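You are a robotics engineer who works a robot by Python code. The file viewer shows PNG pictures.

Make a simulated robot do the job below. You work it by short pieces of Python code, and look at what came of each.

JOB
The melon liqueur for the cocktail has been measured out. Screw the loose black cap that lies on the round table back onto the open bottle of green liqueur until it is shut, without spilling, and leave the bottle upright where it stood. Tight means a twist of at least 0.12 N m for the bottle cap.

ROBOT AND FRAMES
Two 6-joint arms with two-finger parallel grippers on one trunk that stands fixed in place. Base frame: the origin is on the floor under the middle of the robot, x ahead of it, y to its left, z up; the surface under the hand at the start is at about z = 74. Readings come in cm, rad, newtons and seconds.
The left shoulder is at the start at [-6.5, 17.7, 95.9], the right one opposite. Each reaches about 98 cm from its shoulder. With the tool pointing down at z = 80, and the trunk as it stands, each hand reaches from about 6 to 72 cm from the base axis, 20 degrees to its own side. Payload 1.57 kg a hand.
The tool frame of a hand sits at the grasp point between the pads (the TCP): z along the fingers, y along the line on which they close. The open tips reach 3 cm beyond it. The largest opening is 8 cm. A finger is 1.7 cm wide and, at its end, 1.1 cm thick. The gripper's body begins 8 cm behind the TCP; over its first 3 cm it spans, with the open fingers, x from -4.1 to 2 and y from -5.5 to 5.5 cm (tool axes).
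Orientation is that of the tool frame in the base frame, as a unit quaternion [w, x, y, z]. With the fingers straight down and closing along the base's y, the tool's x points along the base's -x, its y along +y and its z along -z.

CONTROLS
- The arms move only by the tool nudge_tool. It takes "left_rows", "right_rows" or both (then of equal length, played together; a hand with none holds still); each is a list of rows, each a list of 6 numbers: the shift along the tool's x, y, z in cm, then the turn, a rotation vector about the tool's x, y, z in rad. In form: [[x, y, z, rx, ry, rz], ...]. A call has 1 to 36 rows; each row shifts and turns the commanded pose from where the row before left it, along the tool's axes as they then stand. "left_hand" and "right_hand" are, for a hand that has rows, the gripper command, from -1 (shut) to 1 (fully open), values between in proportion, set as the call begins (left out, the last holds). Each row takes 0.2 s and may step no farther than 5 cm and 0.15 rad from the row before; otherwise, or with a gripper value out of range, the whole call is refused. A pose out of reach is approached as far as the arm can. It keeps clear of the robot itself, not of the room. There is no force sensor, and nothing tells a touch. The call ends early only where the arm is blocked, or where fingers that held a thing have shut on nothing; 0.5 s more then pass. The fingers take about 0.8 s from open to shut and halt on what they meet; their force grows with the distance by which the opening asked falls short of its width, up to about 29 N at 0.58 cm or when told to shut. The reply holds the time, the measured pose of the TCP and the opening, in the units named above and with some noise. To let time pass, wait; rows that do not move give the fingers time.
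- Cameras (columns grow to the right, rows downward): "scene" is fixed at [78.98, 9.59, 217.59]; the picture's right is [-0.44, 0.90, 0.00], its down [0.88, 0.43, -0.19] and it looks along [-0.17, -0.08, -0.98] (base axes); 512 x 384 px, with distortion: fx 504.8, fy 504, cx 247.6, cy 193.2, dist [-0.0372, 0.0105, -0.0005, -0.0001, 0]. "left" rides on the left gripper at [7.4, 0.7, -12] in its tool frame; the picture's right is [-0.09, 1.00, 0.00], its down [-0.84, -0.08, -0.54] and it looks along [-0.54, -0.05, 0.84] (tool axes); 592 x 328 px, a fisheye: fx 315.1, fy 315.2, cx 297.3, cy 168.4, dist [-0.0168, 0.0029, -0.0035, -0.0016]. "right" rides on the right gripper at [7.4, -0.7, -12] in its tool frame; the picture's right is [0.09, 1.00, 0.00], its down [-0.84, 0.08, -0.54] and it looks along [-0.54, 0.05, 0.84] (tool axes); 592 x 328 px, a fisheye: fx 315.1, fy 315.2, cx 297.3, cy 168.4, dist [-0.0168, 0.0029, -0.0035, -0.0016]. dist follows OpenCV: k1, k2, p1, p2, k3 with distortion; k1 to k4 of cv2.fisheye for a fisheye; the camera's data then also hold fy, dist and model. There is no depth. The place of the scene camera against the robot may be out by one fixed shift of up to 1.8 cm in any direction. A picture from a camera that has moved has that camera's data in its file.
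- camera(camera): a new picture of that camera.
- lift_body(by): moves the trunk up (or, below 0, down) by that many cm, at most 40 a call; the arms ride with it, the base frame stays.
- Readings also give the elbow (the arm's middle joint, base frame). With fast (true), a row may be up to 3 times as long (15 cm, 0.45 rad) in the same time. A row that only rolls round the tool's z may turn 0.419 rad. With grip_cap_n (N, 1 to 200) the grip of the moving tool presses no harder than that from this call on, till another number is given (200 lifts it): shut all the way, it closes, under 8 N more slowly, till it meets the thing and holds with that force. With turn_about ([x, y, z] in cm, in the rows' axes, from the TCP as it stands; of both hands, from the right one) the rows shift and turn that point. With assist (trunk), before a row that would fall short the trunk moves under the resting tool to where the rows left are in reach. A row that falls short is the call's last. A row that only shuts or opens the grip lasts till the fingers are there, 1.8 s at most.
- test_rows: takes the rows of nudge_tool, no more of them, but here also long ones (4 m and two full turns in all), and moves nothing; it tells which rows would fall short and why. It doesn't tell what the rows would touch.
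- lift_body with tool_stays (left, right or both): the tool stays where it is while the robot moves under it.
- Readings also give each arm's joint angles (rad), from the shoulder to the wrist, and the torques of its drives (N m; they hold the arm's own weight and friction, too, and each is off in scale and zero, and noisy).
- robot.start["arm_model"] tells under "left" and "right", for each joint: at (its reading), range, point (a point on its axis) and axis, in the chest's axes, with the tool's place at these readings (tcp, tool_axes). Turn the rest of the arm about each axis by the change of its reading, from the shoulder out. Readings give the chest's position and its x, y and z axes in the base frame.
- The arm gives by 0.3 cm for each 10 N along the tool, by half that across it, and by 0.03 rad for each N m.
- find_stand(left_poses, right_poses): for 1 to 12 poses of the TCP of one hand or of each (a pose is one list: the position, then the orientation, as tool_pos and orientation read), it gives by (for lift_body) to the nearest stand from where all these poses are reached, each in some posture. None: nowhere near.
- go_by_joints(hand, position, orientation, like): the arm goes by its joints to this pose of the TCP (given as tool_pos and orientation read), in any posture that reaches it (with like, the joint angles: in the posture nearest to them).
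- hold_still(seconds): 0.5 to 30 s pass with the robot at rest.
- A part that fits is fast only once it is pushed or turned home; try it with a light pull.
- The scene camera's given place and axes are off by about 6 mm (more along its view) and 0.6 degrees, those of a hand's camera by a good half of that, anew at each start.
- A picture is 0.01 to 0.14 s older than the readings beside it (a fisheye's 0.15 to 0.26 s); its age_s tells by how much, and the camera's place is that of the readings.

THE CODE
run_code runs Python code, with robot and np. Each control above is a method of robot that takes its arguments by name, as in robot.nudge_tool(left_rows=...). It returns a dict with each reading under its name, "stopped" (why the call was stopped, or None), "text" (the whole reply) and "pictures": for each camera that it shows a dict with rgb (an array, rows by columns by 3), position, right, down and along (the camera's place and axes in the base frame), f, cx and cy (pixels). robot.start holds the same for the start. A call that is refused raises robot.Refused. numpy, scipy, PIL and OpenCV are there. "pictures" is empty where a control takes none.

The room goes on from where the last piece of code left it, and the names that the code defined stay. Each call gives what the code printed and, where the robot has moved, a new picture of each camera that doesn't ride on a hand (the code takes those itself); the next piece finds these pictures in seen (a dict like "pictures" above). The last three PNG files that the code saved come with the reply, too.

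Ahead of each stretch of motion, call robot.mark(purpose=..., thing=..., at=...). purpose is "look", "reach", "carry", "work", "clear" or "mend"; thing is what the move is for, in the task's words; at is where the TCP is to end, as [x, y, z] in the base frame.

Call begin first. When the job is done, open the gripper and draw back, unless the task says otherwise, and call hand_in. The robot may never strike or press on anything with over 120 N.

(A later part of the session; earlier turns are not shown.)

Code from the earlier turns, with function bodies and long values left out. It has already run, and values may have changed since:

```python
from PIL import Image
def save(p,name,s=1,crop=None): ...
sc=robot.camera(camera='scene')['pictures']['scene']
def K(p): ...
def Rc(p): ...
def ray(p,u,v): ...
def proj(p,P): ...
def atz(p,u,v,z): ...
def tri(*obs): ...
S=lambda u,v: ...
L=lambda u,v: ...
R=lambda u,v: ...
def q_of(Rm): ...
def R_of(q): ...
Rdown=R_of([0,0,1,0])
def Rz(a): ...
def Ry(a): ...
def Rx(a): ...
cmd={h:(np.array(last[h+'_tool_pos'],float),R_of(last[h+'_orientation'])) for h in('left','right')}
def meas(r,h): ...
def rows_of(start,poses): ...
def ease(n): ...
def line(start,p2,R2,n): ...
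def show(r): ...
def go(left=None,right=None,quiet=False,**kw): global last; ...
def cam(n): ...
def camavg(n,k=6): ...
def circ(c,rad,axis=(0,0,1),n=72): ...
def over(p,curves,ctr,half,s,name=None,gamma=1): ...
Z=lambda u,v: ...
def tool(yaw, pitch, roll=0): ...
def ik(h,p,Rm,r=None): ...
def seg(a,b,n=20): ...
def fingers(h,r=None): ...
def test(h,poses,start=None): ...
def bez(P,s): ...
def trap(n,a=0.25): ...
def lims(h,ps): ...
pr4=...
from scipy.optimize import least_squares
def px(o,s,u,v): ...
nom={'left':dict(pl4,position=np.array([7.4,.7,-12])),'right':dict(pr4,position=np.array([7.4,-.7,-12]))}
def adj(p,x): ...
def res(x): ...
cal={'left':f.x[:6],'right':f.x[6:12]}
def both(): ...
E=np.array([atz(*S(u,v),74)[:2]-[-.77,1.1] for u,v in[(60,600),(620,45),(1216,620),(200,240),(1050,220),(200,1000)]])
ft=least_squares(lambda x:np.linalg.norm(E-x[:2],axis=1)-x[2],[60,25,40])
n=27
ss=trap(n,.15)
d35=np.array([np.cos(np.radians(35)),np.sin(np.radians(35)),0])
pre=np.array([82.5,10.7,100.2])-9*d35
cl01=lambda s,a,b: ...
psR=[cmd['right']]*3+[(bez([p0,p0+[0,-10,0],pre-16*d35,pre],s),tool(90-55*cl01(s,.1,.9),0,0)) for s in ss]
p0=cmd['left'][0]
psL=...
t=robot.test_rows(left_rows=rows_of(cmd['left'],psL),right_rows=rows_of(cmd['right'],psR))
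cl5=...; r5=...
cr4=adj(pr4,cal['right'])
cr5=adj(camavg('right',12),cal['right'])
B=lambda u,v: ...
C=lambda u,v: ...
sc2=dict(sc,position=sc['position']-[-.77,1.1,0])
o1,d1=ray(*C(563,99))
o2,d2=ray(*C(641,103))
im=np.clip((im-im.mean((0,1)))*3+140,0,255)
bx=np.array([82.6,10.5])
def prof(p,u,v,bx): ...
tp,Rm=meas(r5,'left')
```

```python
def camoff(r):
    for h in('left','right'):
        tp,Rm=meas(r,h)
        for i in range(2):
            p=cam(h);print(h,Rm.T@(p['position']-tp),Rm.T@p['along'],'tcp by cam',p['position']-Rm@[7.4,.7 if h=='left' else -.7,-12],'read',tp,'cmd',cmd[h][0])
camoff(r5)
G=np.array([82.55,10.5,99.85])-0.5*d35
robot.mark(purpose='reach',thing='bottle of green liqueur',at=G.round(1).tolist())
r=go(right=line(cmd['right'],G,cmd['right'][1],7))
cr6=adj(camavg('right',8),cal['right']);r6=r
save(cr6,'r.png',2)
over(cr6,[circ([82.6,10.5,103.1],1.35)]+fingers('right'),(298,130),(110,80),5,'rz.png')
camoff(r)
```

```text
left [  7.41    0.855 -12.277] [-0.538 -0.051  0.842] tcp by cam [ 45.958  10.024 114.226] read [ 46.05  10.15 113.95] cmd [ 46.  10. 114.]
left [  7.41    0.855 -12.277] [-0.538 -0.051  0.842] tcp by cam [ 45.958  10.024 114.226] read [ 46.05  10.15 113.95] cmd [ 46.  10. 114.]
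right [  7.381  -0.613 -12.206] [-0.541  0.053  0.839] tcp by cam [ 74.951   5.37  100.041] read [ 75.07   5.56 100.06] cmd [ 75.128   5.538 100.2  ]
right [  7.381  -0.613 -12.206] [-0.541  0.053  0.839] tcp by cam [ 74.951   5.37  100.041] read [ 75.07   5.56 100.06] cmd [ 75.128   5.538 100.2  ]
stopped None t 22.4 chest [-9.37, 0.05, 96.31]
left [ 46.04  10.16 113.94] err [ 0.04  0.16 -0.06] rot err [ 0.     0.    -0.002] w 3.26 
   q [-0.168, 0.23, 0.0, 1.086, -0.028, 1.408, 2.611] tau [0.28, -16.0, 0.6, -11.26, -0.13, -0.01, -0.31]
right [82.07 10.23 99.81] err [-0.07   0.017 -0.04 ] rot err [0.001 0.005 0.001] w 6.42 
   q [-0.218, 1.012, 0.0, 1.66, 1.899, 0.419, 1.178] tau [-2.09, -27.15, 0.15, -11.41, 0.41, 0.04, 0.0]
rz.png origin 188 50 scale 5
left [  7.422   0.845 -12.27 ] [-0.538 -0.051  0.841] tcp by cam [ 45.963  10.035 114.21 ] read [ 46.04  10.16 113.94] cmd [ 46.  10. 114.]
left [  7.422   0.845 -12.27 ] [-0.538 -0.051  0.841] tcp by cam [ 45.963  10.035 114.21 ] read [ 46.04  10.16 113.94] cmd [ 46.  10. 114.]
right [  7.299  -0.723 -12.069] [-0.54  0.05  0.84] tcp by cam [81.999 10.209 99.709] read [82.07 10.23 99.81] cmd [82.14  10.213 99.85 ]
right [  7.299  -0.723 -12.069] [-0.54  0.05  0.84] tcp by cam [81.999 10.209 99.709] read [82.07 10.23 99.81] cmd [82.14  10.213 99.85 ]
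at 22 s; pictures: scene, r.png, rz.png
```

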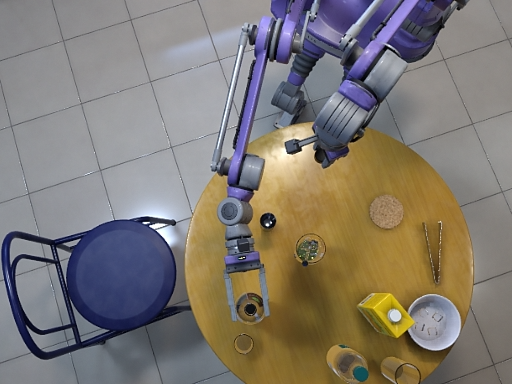

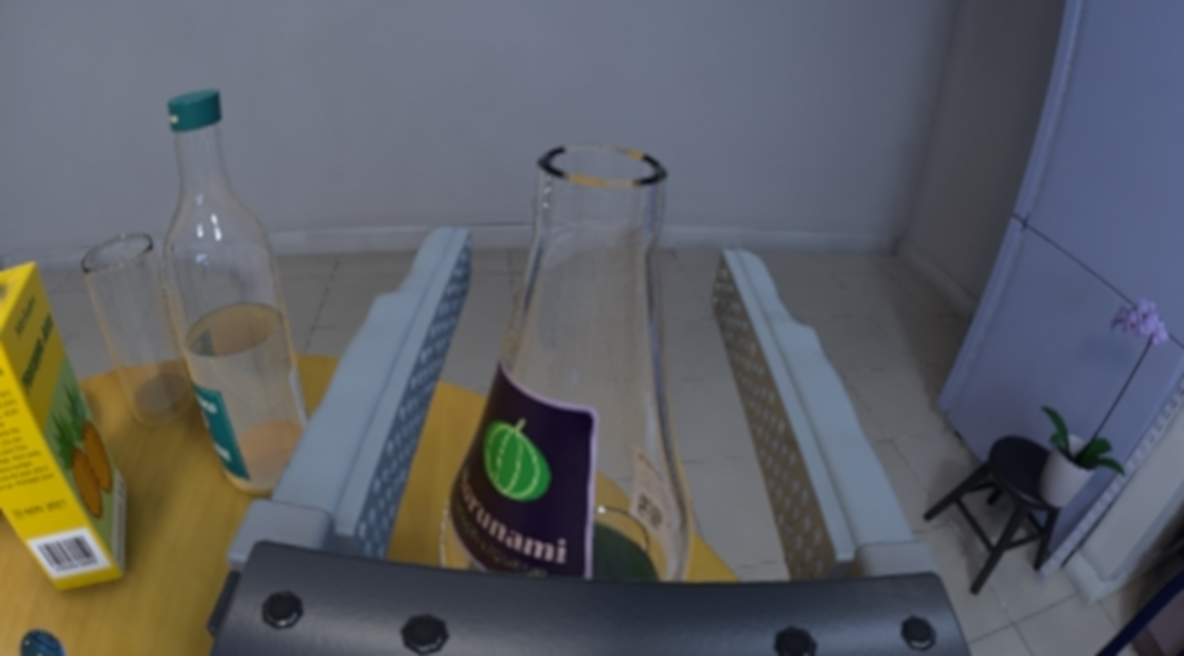

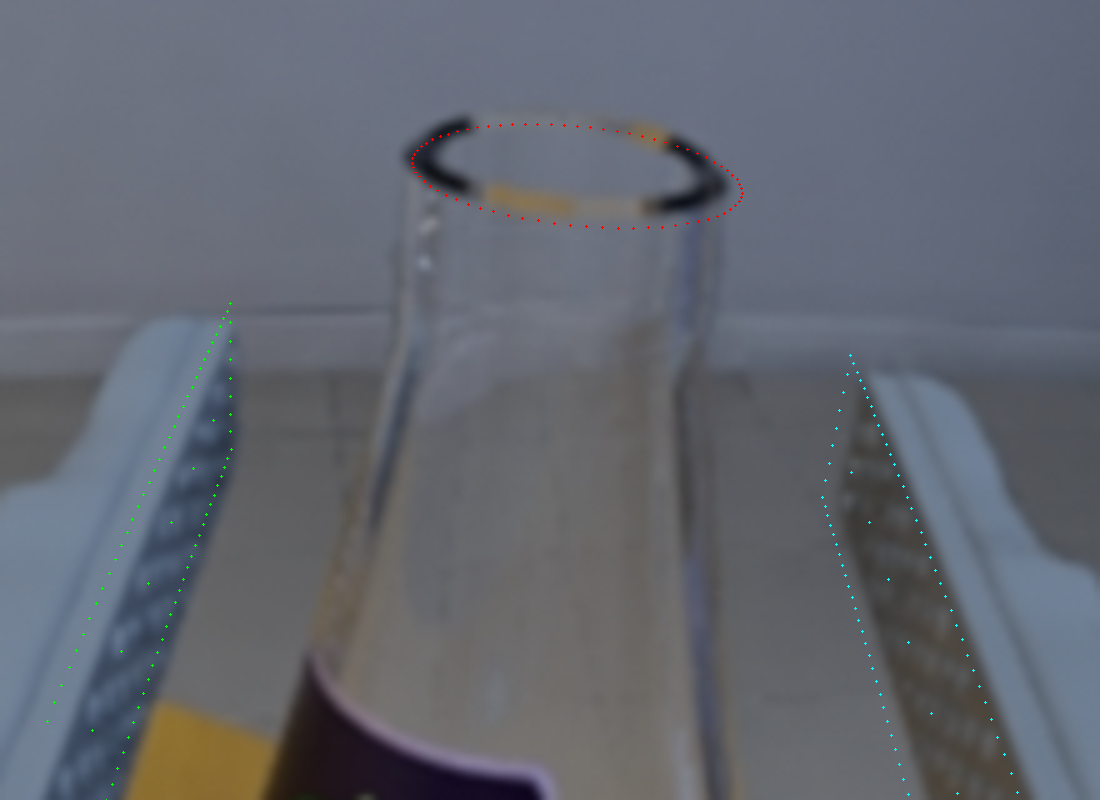

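```python
Rb=cmd['right'][1]
robot.mark(purpose='reach',thing='bottle of green liqueur',at=G.round(1).tolist())
r=go(right=[(G+Rb@[0,0.08,0],Rb)],right_hand=-1,grip_cap_n=200)
def handcam(h,k=6):
    p=camavg(h,k);q=adj(nom[h],cal[h]);q['rgb']=p['rgb'];q['raw']=p;return q
h7=handcam('right');r7=r
G0=cmd['right'][0].copy()
if 3.0<r['right_gripper_width']<4.2:
    robot.mark(purpose='carry',thing='bottle of green liqueur',at=(G0+[0,0,2.5]).round(1).tolist())
    r=go(right=line(cmd['right'],G0+[0,0,2.5],Rb,5))
h8=handcam('right')
cs=[circ([3.45,0.05,0.9],1.35,(1,0,0))]
Image.fromarray(np.hstack([over(h,cs,(298,170),(70,120),4) for h in(h7,h8)])).save('h.png')
```

```text
stopped None t 23.6 chest [-9.38, 0.06, 96.3]
left [ 46.03  10.17 113.95] err [ 0.03  0.17 -0.05] rot err [ 0.     0.    -0.002] w 3.26 
   q [-0.168, 0.23, 0.0, 1.086, -0.028, 1.408, 2.611] tau [0.31, -16.49, 0.88, -10.67, -0.14, -0.15, -0.24]
right [82.08 10.17 99.76] err [-0.106  0.022 -0.09 ] rot err [0.002 0.004 0.004] w 3.79 
   q [-0.216, 1.009, 0.0, 1.662, 1.897, 0.422, 1.18] tau [0.41, -27.81, 0.53, -11.45, 0.17, -0.19, -0.03]
stopped None t 25.7 chest [-9.29, -0.01, 96.42]
left [ 46.2   10.05 114.05] err [0.2  0.05 0.05] rot err [ 0.001  0.002 -0.002] w 3.26 
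   q [-0.168, 0.23, 0.0, 1.086, -0.028, 1.408, 2.611] tau [0.5, -16.03, 0.62, -10.97, -0.11, -0.02, -0.29]
right [ 82.18   9.95 102.11] err [-0.006 -0.198 -0.24 ] rot err [-0.001  0.003 -0.002] w 2.93 
   q [-0.216, 0.979, 0.0, 1.614, 1.904, 0.417, 1.171] tau [-1.34, -31.43, -0.17, -14.49, 1.15, 1.19, 0.04]
at 26 s; pictures: scene, h.png
```

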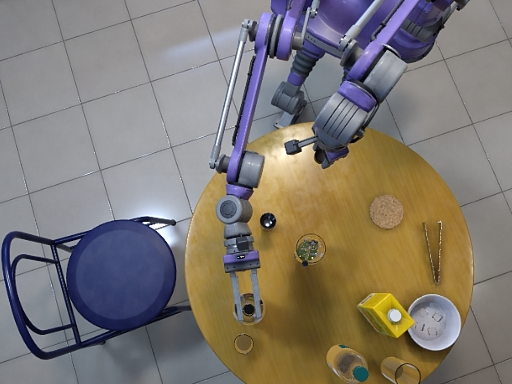

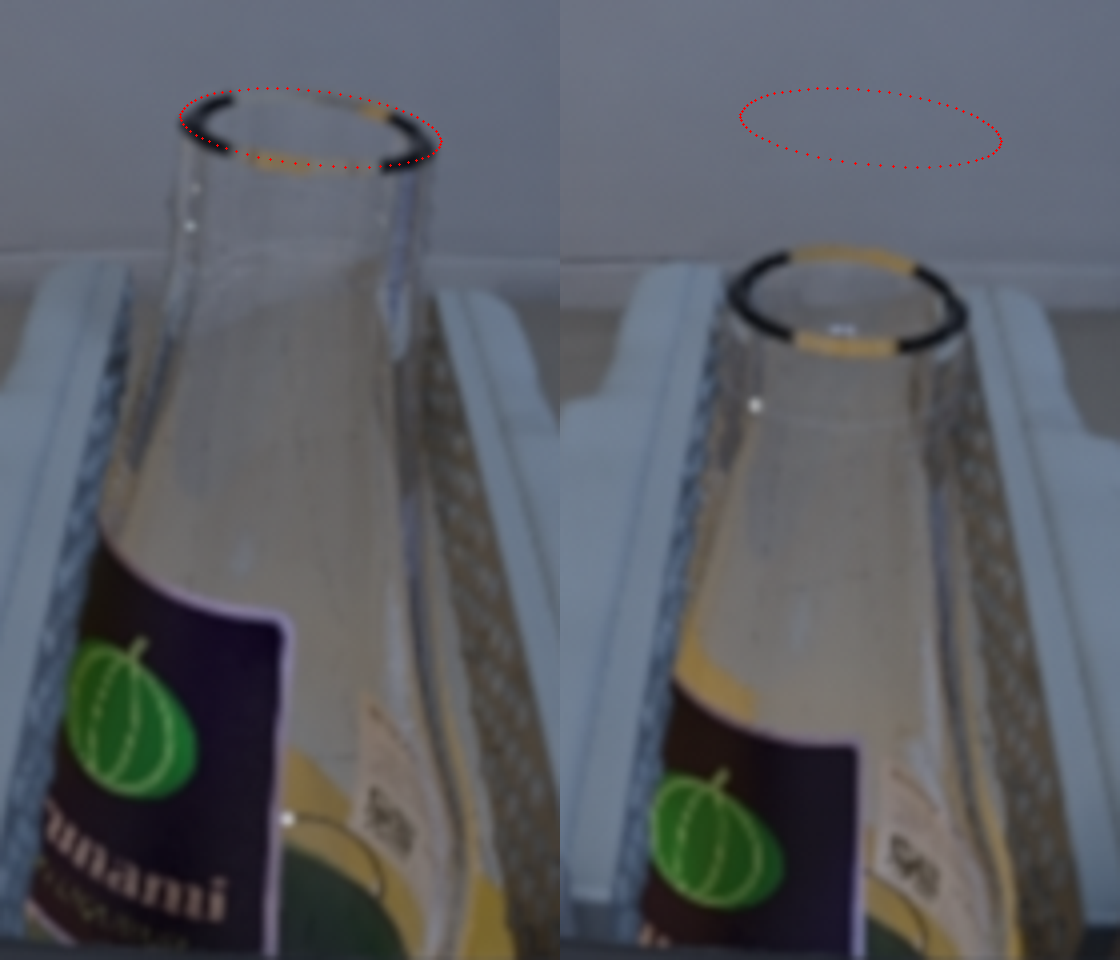

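```python
from scipy.ndimage import map_coordinates, gaussian_filter
from scipy.optimize import minimize
def fitring(p,c0,axis,rad=1.21,free_r=False):
    # the lip shows as a dark or yellow ring: low in blue
    b=gaussian_filter(p['rgb'][:,:,2].astype(float),0.7)
    def cost(x,bb):
        uv=proj(p,circ(x[:3],rad,axis,120));return map_coordinates(bb,[uv[:,1],uv[:,0]],order=1).mean()
    x=np.array(c0,float)
    for bb in(gaussian_filter(b,2),b):
        x=minimize(cost,x,args=(bb,),method='Nelder-Mead',options=dict(initial_simplex=np.vstack([x,x+.15*np.eye(3)]),xatol=1e-3)).x
    return x
m7=fitring(h7,[3.4,0,.9],(1,0,0));m8=fitring(h8,[1.4,0,.9],(1,0,0));print(m7,m8)
print('world before',fitring(cr6,[82.7,10.7,103.1],(0,0,1)),fitring(cr5,[82.6,10.5,103.1],(0,0,1)))
for m,rr in((m7,r7),(m8,r)):
    tp,Rm=meas(rr,'right');print(tp+Rm@m)
r=robot.hold_still(seconds=1.0);last=r;show(r)
h9=handcam('right');m9=fitring(h9,m8,(1,0,0));print(m9)
Image.fromarray(np.hstack([over(h,[circ(m,1.21,(1,0,0))],(298,130),(55,80),4) for h,m in((h7,m7),(h8,m8),(h9,m9))])).save('h.png')
save(h9,'r.png',2)
```

```text
[3.348 0.039 0.982] [1.437 0.002 0.88 ]
world before [ 82.767  10.713 103.092] [ 83.008  10.781 103.01 ]
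[ 82.916  10.698 103.106]
[ 82.907  10.453 103.544]
stopped None t 26.7 chest [-9.29, -0.01, 96.42]
left [ 46.2   10.05 114.05] err [0.2  0.05 0.05] rot err [ 0.001  0.002 -0.002] w 3.26 
   q [-0.168, 0.23, 0.0, 1.086, -0.028, 1.408, 2.611] tau [0.38, -16.2, 0.79, -11.36, -0.15, -0.14, -0.21]
right [ 82.18   9.95 102.12] err [-0.006 -0.198 -0.23 ] rot err [-0.003  0.004 -0.   ] w 2.92 
   q [-0.216, 0.979, 0.0, 1.614, 1.904, 0.417, 1.171] tau [-1.9, -30.58, -0.47, -14.42, 1.28, 1.17, 0.09]
[1.404 0.007 0.901]
at 27 s; pictures: scene, h.png, r.png
```

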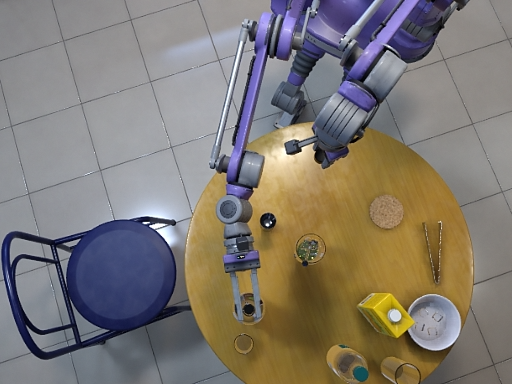

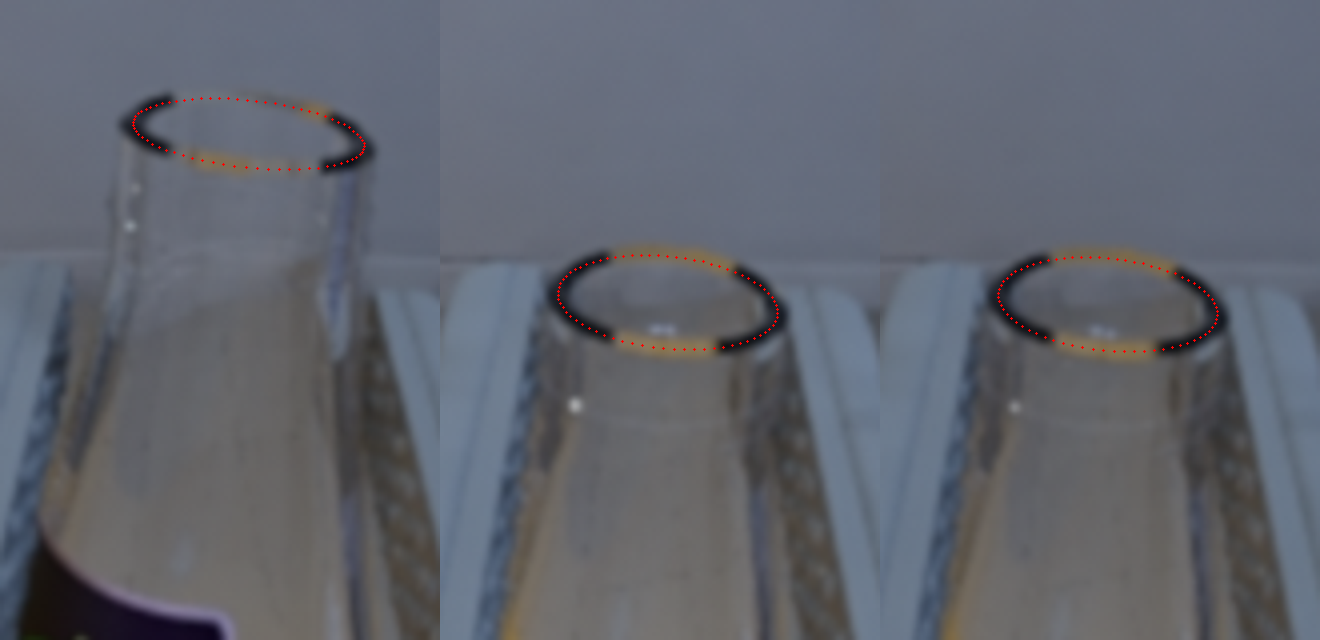

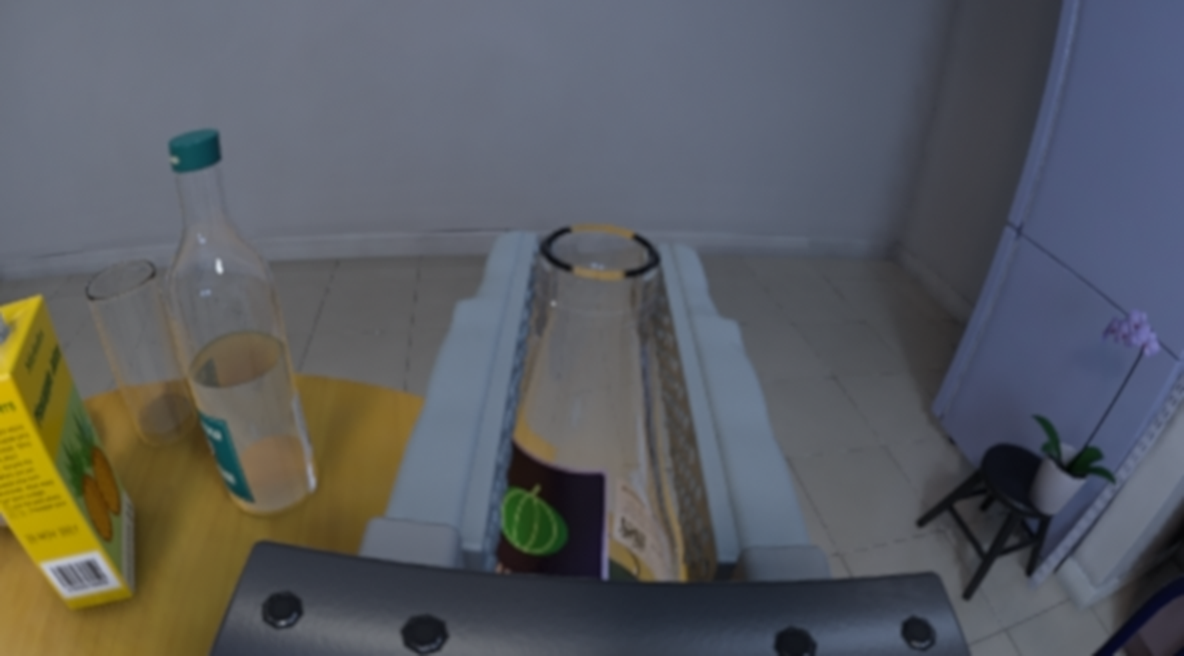

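```python
home=np.array([82.85,10.7])
off=Rb@np.array([0,0,.9])
p0=cmd['right'][0].copy();zc=p0[2]+0.9
n=28;ss=ease(n)
P=[p0+off,[70,-4,0],[60,-8.5,0],[48.5,-2.5,0]]
ps=[]
for i,s in enumerate(ss):
    b=bez(P,s)-off;b[2]=p0[2]+0.9*min(1,(i+1)/3);ps.append((b,Rb))
print('jigger dist',min(np.linalg.norm((p+off)[:2]-[60,5]) for p,_ in ps),'edge',41.2-max(np.linalg.norm((p+off)[:2]-[61.1,25.5]) for p,_ in ps))
lims('right',ps);t=test('right',ps)
if 'every row' in t['text']:
    robot.mark(purpose='carry',thing='bottle of green liqueur',at=ps[-1][0].round(1).tolist())
    r=go(right=ps)
    h10=handcam('right');m10=fitring(h10,m9,(1,0,0));print(m10);tp,Rm=meas(r,'right');print(tp+Rm@m10)
    save(h10,'r.png',2);l10=handcam('left');save(l10,'l.png',2)
```

```text
jigger dist 9.864575183590805 edge 10.28057458617954
right 28 max step 2.14 0.0
every row is in reach
stopped None t 32.6 chest [-9.33, -0.02, 96.42]
left [ 46.15  10.03 114.06] err [0.15 0.03 0.06] rot err [ 0.001  0.002 -0.002] w 3.26 
   q [-0.168, 0.23, 0.0, 1.086, -0.028, 1.408, 2.611] tau [0.39, -16.25, 0.49, -11.08, -0.11, -0.12, -0.22]
right [ 47.7   -3.07 103.07] err [-0.063 -0.054 -0.18 ] rot err [-0.001  0.003 -0.005] w 2.69 
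   q [-0.059, 0.026, 0.0, 2.306, 1.819, 0.569, 1.267] tau [-0.71, -12.84, 0.6, -10.3, 1.56, 0.9, 0.03]
[ 0.769 -0.001  0.882]
[ 48.427  -2.566 103.837]
at 33 s; pictures: scene, r.png, l.png
```

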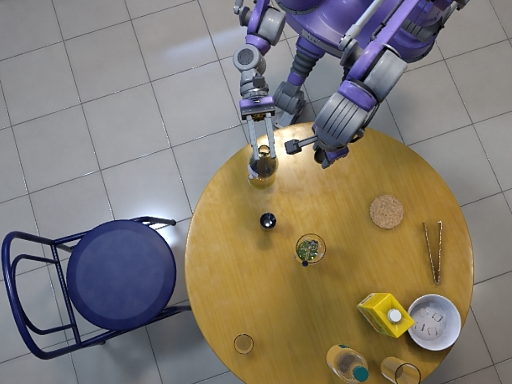

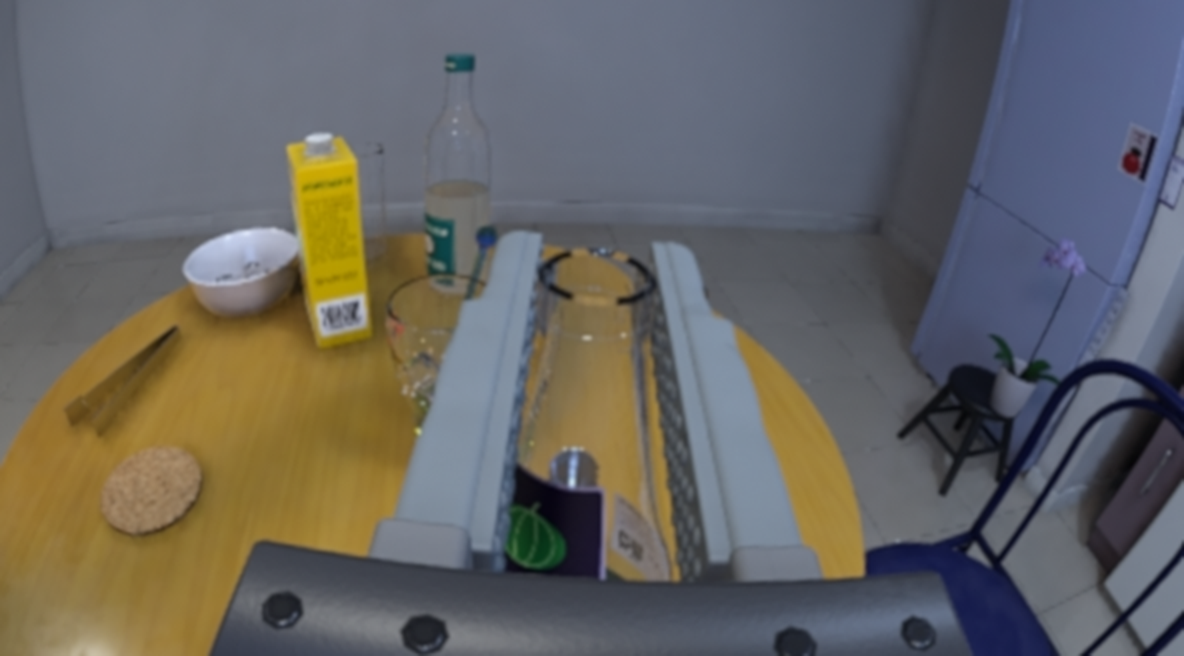

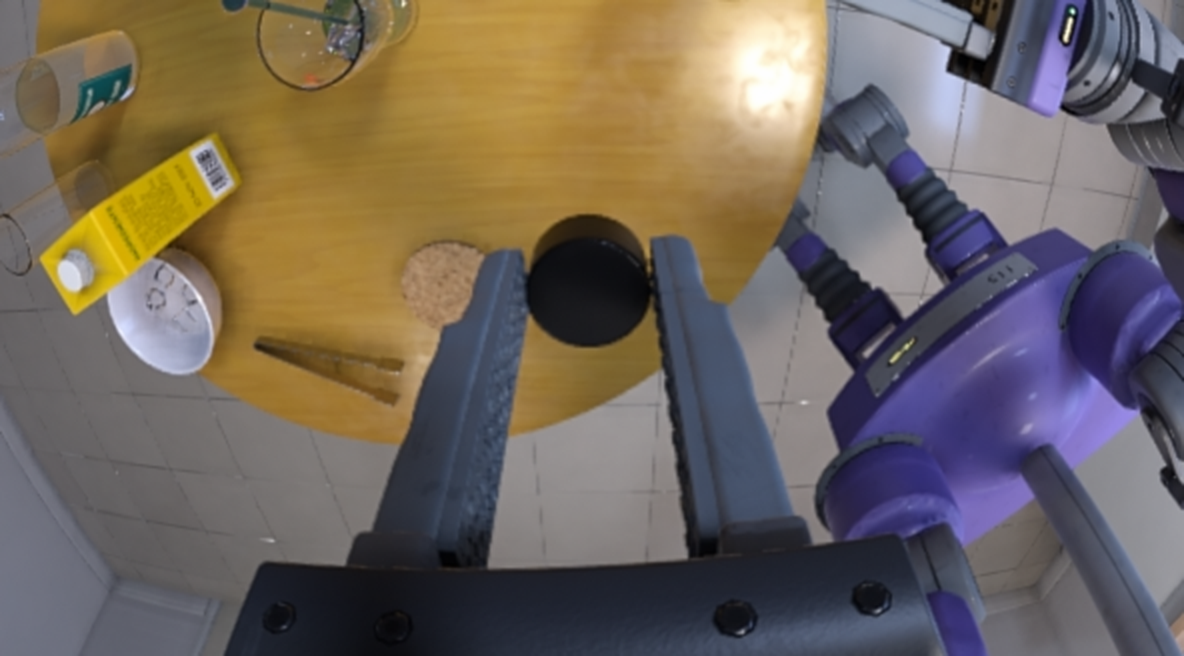

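```python
p=cmd['right'][0].copy();p[2]=102.2
robot.mark(purpose='carry',thing='bottle of green liqueur',at=p.round(1).tolist())
r=go(right=line(cmd['right'],p,Rb,4))
h11=handcam('right');m11=fitring(h11,m10,(1,0,0));print(m11);tp,Rm=meas(r,'right');print(tp+Rm@m11)
Image.fromarray(np.hstack([over(h,[],(298,190),(60,100),4) for h in(h7,h10,h11)])).save('h.png')
s=dict(seen['scene'],position=sc2['position']) ; s=dict(camavg('scene',4),position=sc2['position'])
M=tp+Rm@m11
over(s,[circ(M,1.35),circ([M[0],M[1],74],3.85)],[M[0],M[1],88],40,10,'s.png')
```

```text
stopped None t 33.7 chest [-9.35, -0.02, 96.55]
left [ 46.01   9.86 113.99] err [ 0.01 -0.14 -0.01] rot err [ 0.     0.    -0.002] w 3.26 
   q [-0.168, 0.23, 0.0, 1.087, -0.028, 1.408, 2.611] tau [0.51, -16.37, 0.63, -11.37, -0.18, -0.09, -0.28]
right [ 47.59  -2.97 102.48] err [-0.173  0.046  0.28 ] rot err [ 0.    -0.001 -0.002] w 2.69 
   q [-0.061, 0.054, 0.0, 2.34, 1.824, 0.569, 1.262] tau [-0.69, -11.63, 0.71, -7.56, 0.15, -0.38, 0.04]
[0.743 0.012 0.94 ]
[ 48.366  -2.443 103.224]
s.png origin 222 126 scale 10
at 34 s; pictures: scene, h.png, s.png
```

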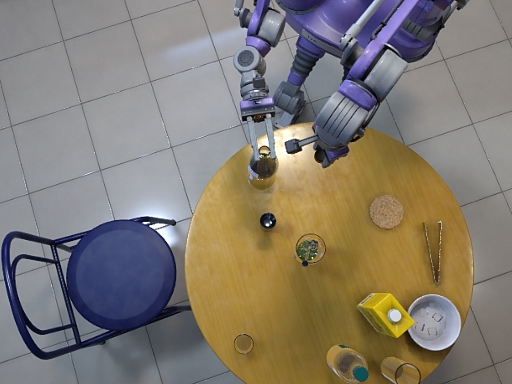

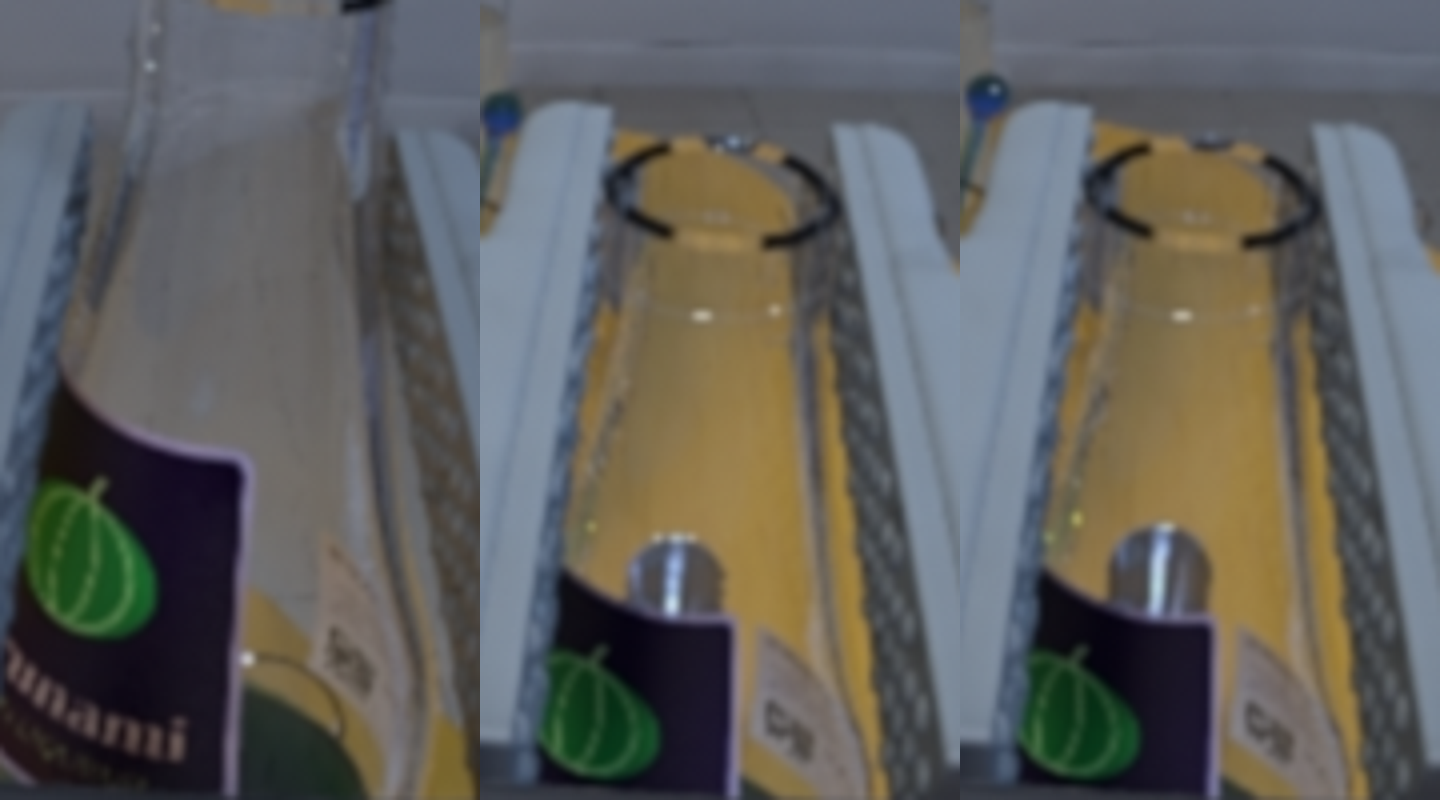

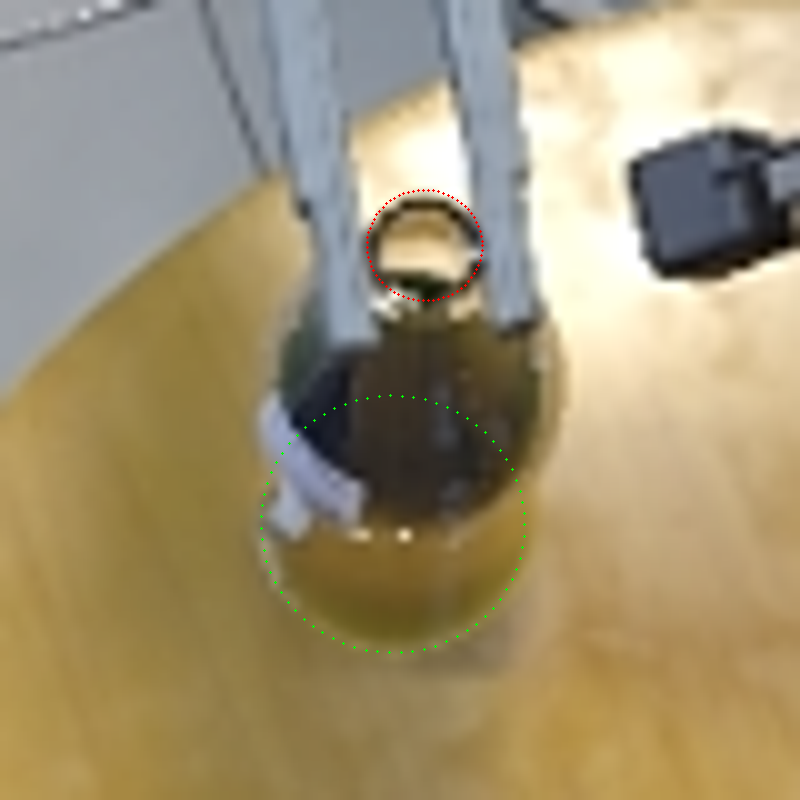

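```python
M=np.array([48.37,-2.45,103.15])
Rl=cmd['left'][1]
p=cmd['right'][0].copy();p[2]=99.0;p[:2]=[47.68,-2.99]
psR=[cmd['right']]*3+line(cmd['right'],p,Rb,6);psR+=[psR[-1]]
p0=cmd['left'][0];pe=np.array([M[0],M[1],108.0])
psL=[(bez([p0,pe+[0,1,5],pe],s),Rl) for s in ease(10)]
lims('left',psL)
t=robot.test_rows(left_rows=rows_of(cmd['left'],psL),right_rows=rows_of(cmd['right'],psR));print(t['text'])
if 'every row' in t['text']:
    robot.mark(purpose='carry',thing='black cap',at=pe.round(1).tolist())
    r=go(left=psL,right=psR,right_hand=0.45)
    h12=handcam('right');l12=handcam('left');m12=fitring(h12,[4.1,0,.9],(1,0,0));print(m12);r12=r
    over(h12,[circ(m12,1.21,(1,0,0))],(298,130),(120,125),4,'r.png');save(l12,'l.png',2)
```

```text
left 10 max step 2.42 0.0
every row is in reach
stopped None t 36.4 chest [-9.32, -0.02, 96.54]
left [ 48.38  -2.55 108.3 ] err [ 0.01 -0.1   0.3 ] rot err [ 0.     0.    -0.002] w 3.26 
   q [-0.394, 0.382, 0.0, 1.22, -0.065, 1.419, 2.84] tau [-0.91, -18.73, 0.9, -11.34, -0.16, -0.14, -0.25]
right [47.6  -3.05 98.9 ] err [-0.08 -0.06 -0.1 ] rot err [-0.     0.    -0.005] w 5.77 
   q [-0.059, 0.162, 0.0, 2.478, 1.824, 0.571, 1.264] tau [-0.23, -12.73, 0.22, -7.41, 0.44, 0.05, 0.01]
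[ 4.09  -0.     1.132]
r.png origin 178 5 scale 4
at 36 s; pictures: scene, r.png, l.png
```

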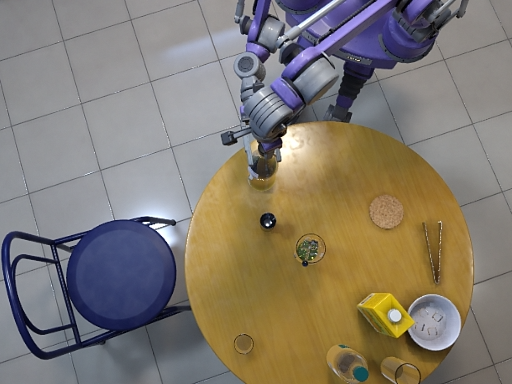

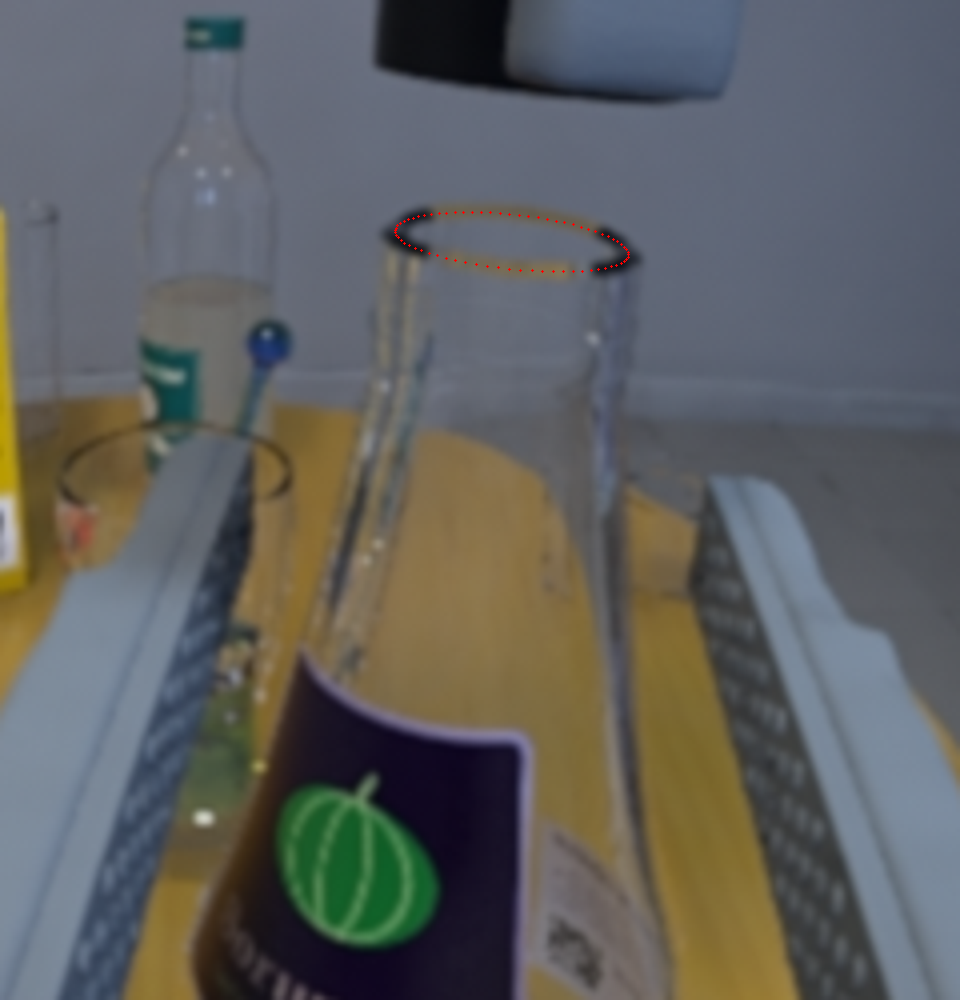

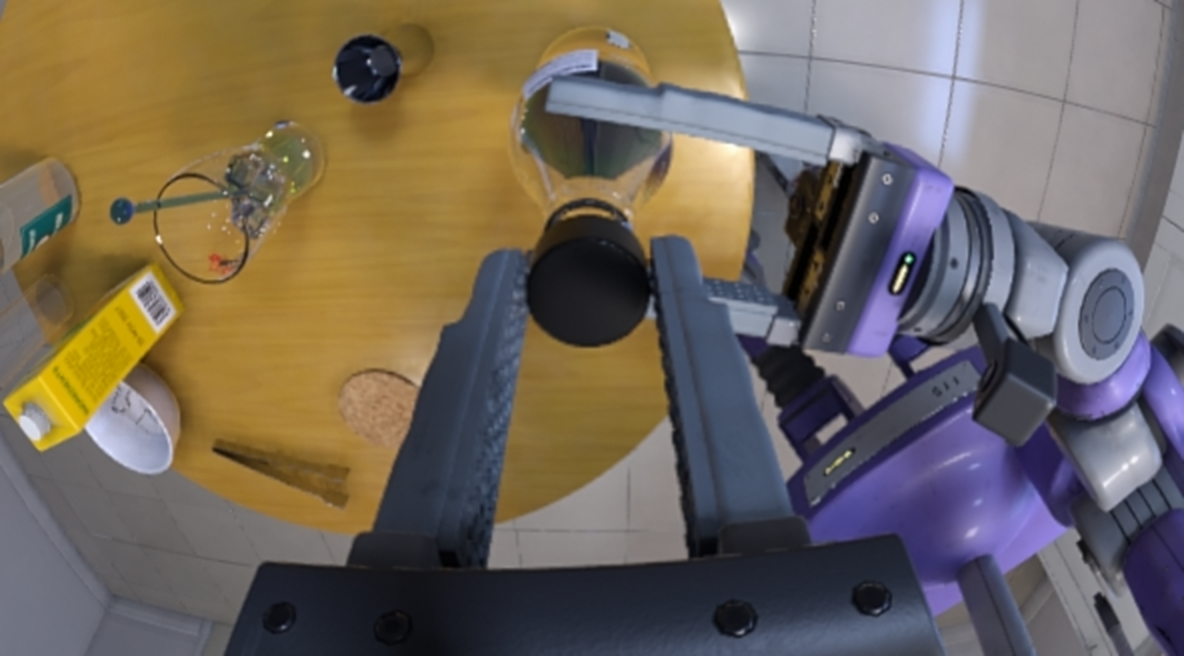

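```python
robot.mark(purpose='reach',thing='bottle of green liqueur',at=cmd['right'][0].round(1).tolist())
r=go(right=[cmd['right']],right_hand=-1)
h13=handcam('right',8);l13=handcam('left',8);m13=fitring(h13,m12,(1,0,0));print(m13);r13=r
tR,RR=meas(r,'right');tL,RL=meas(r,'left')
M=tR+RR@m13;print('mouth world',M,'in left',RL.T@(M-tL))
capL=np.array([0,0,3.2]);capR=RR.T@(tL+RL@capL-tR);print('cap in right',capR)
a=over(h13,[circ(m13,1.21,(1,0,0)),circ(capR,1.55,(1,0,0))],(305,50),(60,50),8,'r.png',.8)
b=over(l13,[circ(RL.T@(M-tL),1.21),circ([0,0,3.2],1.55),circ([0,0,1.8],1.55)],(294,125),(50,55),9,'l.png',.7)
```

```text
stopped None t 37.5 chest [-9.32, -0.02, 96.54]
left [ 48.39  -2.54 108.3 ] err [ 0.02 -0.09  0.3 ] rot err [ 0.     0.    -0.002] w 3.26 
   q [-0.394, 0.382, 0.0, 1.22, -0.065, 1.421, 2.84] tau [-0.39, -18.63, 0.61, -11.52, -0.16, -0.1, -0.25]
right [47.64 -2.97 99.03] err [-0.04  0.02  0.03] rot err [ 0.    -0.001 -0.002] w 4.02 
   q [-0.059, 0.164, 0.0, 2.478, 1.824, 0.569, 1.262] tau [-0.24, -12.51, 0.36, -7.29, 0.4, 0.01, 0.04]
[4.083 0.012 1.061]
mouth world [ 48.512  -2.375 103.115] in left [-0.013 -0.204  5.185]
cap in right [6.069 0.079 0.869]
r.png origin 245 0 scale 8
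l.png origin 244 70 scale 9
at 38 s; pictures: scene, r.png, l.png
```

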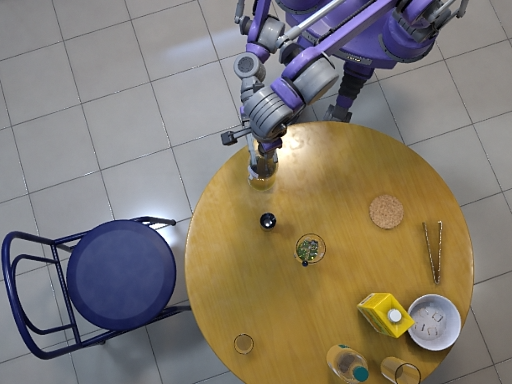

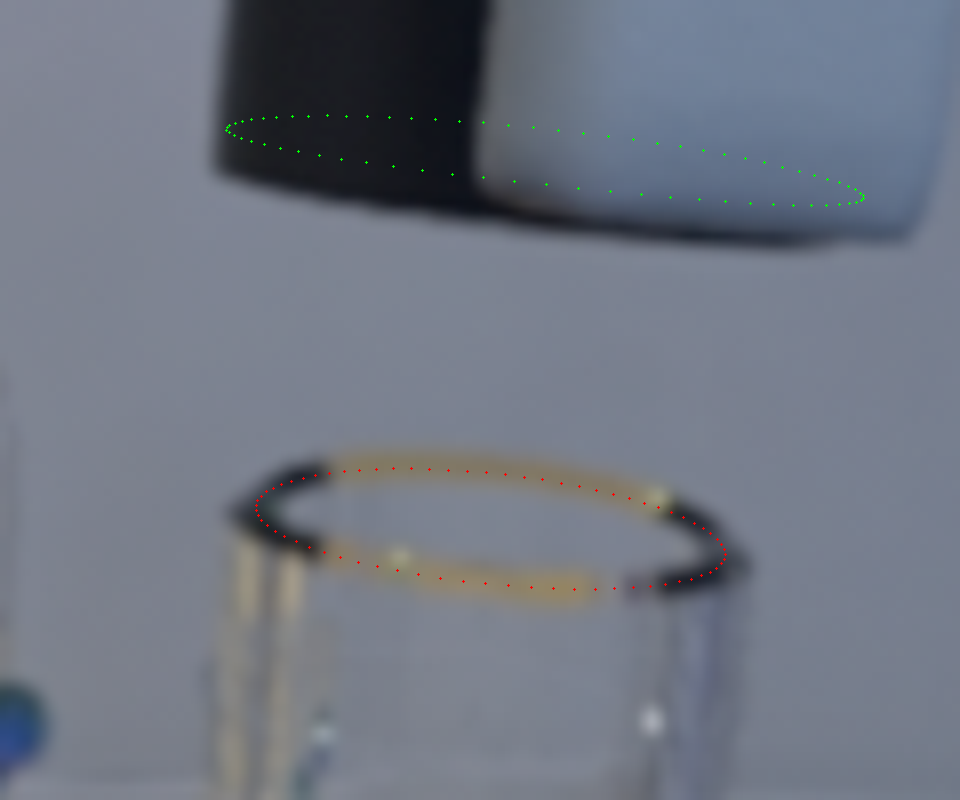

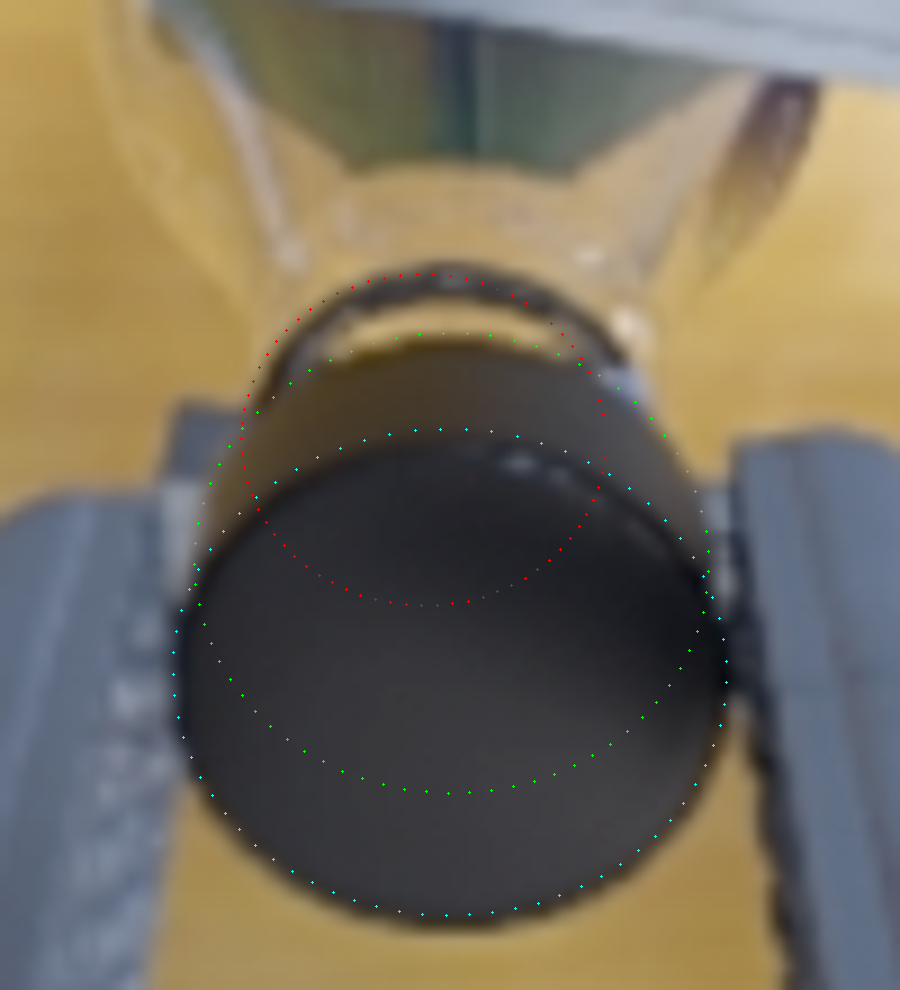

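```python
def look(tag=None):
    global hR,hL
    hR=handcam('right',5);hL=handcam('left',3)
    marks=[circ(m13-[d,0,0],1.55,(1,0,0)) for d in(0,.5,1.0)]
    a=over(hR,marks,(300,85),(75,65),6,gamma=.8);b=over(hL,[circ([0,0,3.2],1.55),circ([0,0,1.8],1.55)],(294,130),(50,65),6,gamma=.7)
    Image.fromarray(np.hstack([a,b])).save((tag or 'h')+'.png');return hR,hL
pe=cmd['left'][0].copy();pe[2]=105.45;pe[1]+=0.03
robot.mark(purpose='carry',thing='black cap',at=pe.round(1).tolist())
r=go(left=line(cmd['left'],pe,Rl,7));v14=look()
```

```text
stopped None t 39.3 chest [-9.32, -0.02, 96.54]
left [ 48.48  -2.46 105.66] err [ 0.11 -0.04  0.21] rot err [ 0.     0.    -0.002] w 3.26 
   q [-0.389, 0.368, 0.0, 1.311, -0.063, 1.419, 2.834] tau [-0.76, -18.94, 0.79, -10.84, -0.18, -0.03, -0.26]
right [47.64 -2.97 99.04] err [-0.04  0.02  0.04] rot err [-0.001 -0.002 -0.   ] w 4.02 
   q [-0.059, 0.164, 0.0, 2.478, 1.824, 0.569, 1.262] tau [-0.68, -12.69, -0.56, -7.21, 0.44, 0.08, 0.01]
at 39 s; pictures: scene, h.png
```

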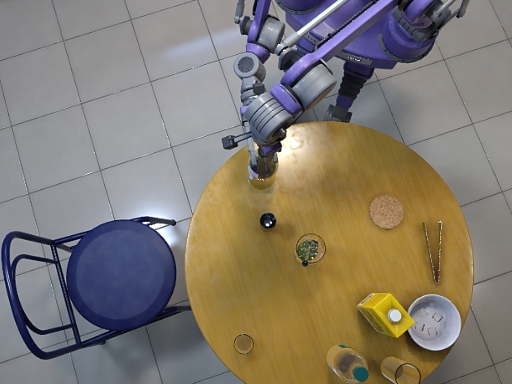

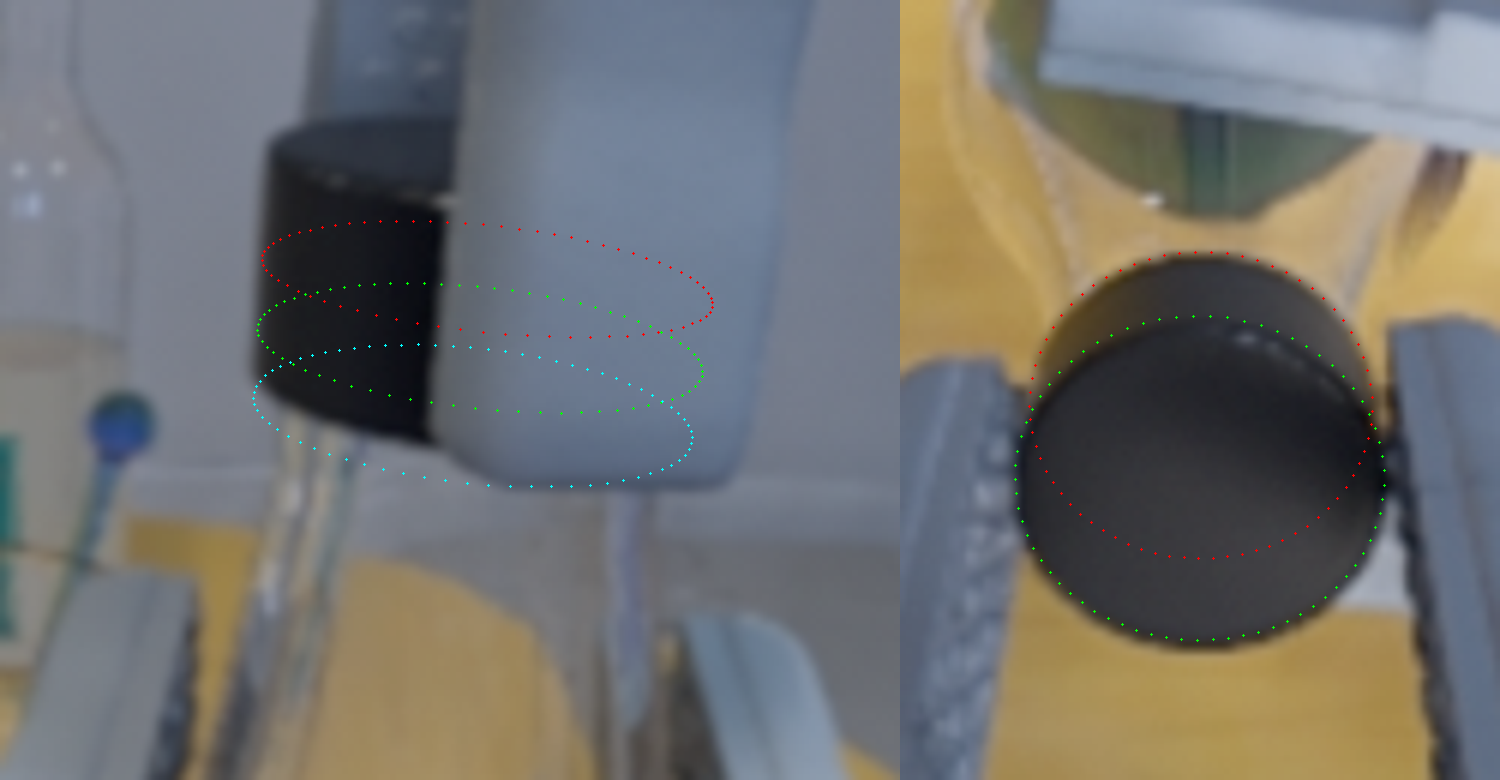

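```python
pe=cmd['left'][0].copy();pe[2]-=0.25
robot.mark(purpose='work',thing='black cap',at=pe.round(1).tolist())
r=go(left=line(cmd['left'],pe,Rl,2));v15=look()
```

```text
stopped None t 39.9 chest [-9.34, -0.02, 96.54]
left [ 48.42  -2.43 105.34] err [ 0.05 -0.01  0.14] rot err [ 0.     0.    -0.002] w 3.26 
   q [-0.389, 0.365, 0.0, 1.318, -0.063, 1.417, 2.834] tau [-0.56, -17.14, 0.84, -10.7, -0.34, 0.02, -0.27]
right [47.62 -2.97 99.04] err [-0.06  0.02  0.04] rot err [ 0.    -0.001  0.001] w 4.02 
   q [-0.061, 0.166, 0.0, 2.478, 1.824, 0.569, 1.26] tau [-0.58, -12.09, 0.93, -7.0, 0.36, 0.03, 0.03]
at 40 s; pictures: scene, h.png
```

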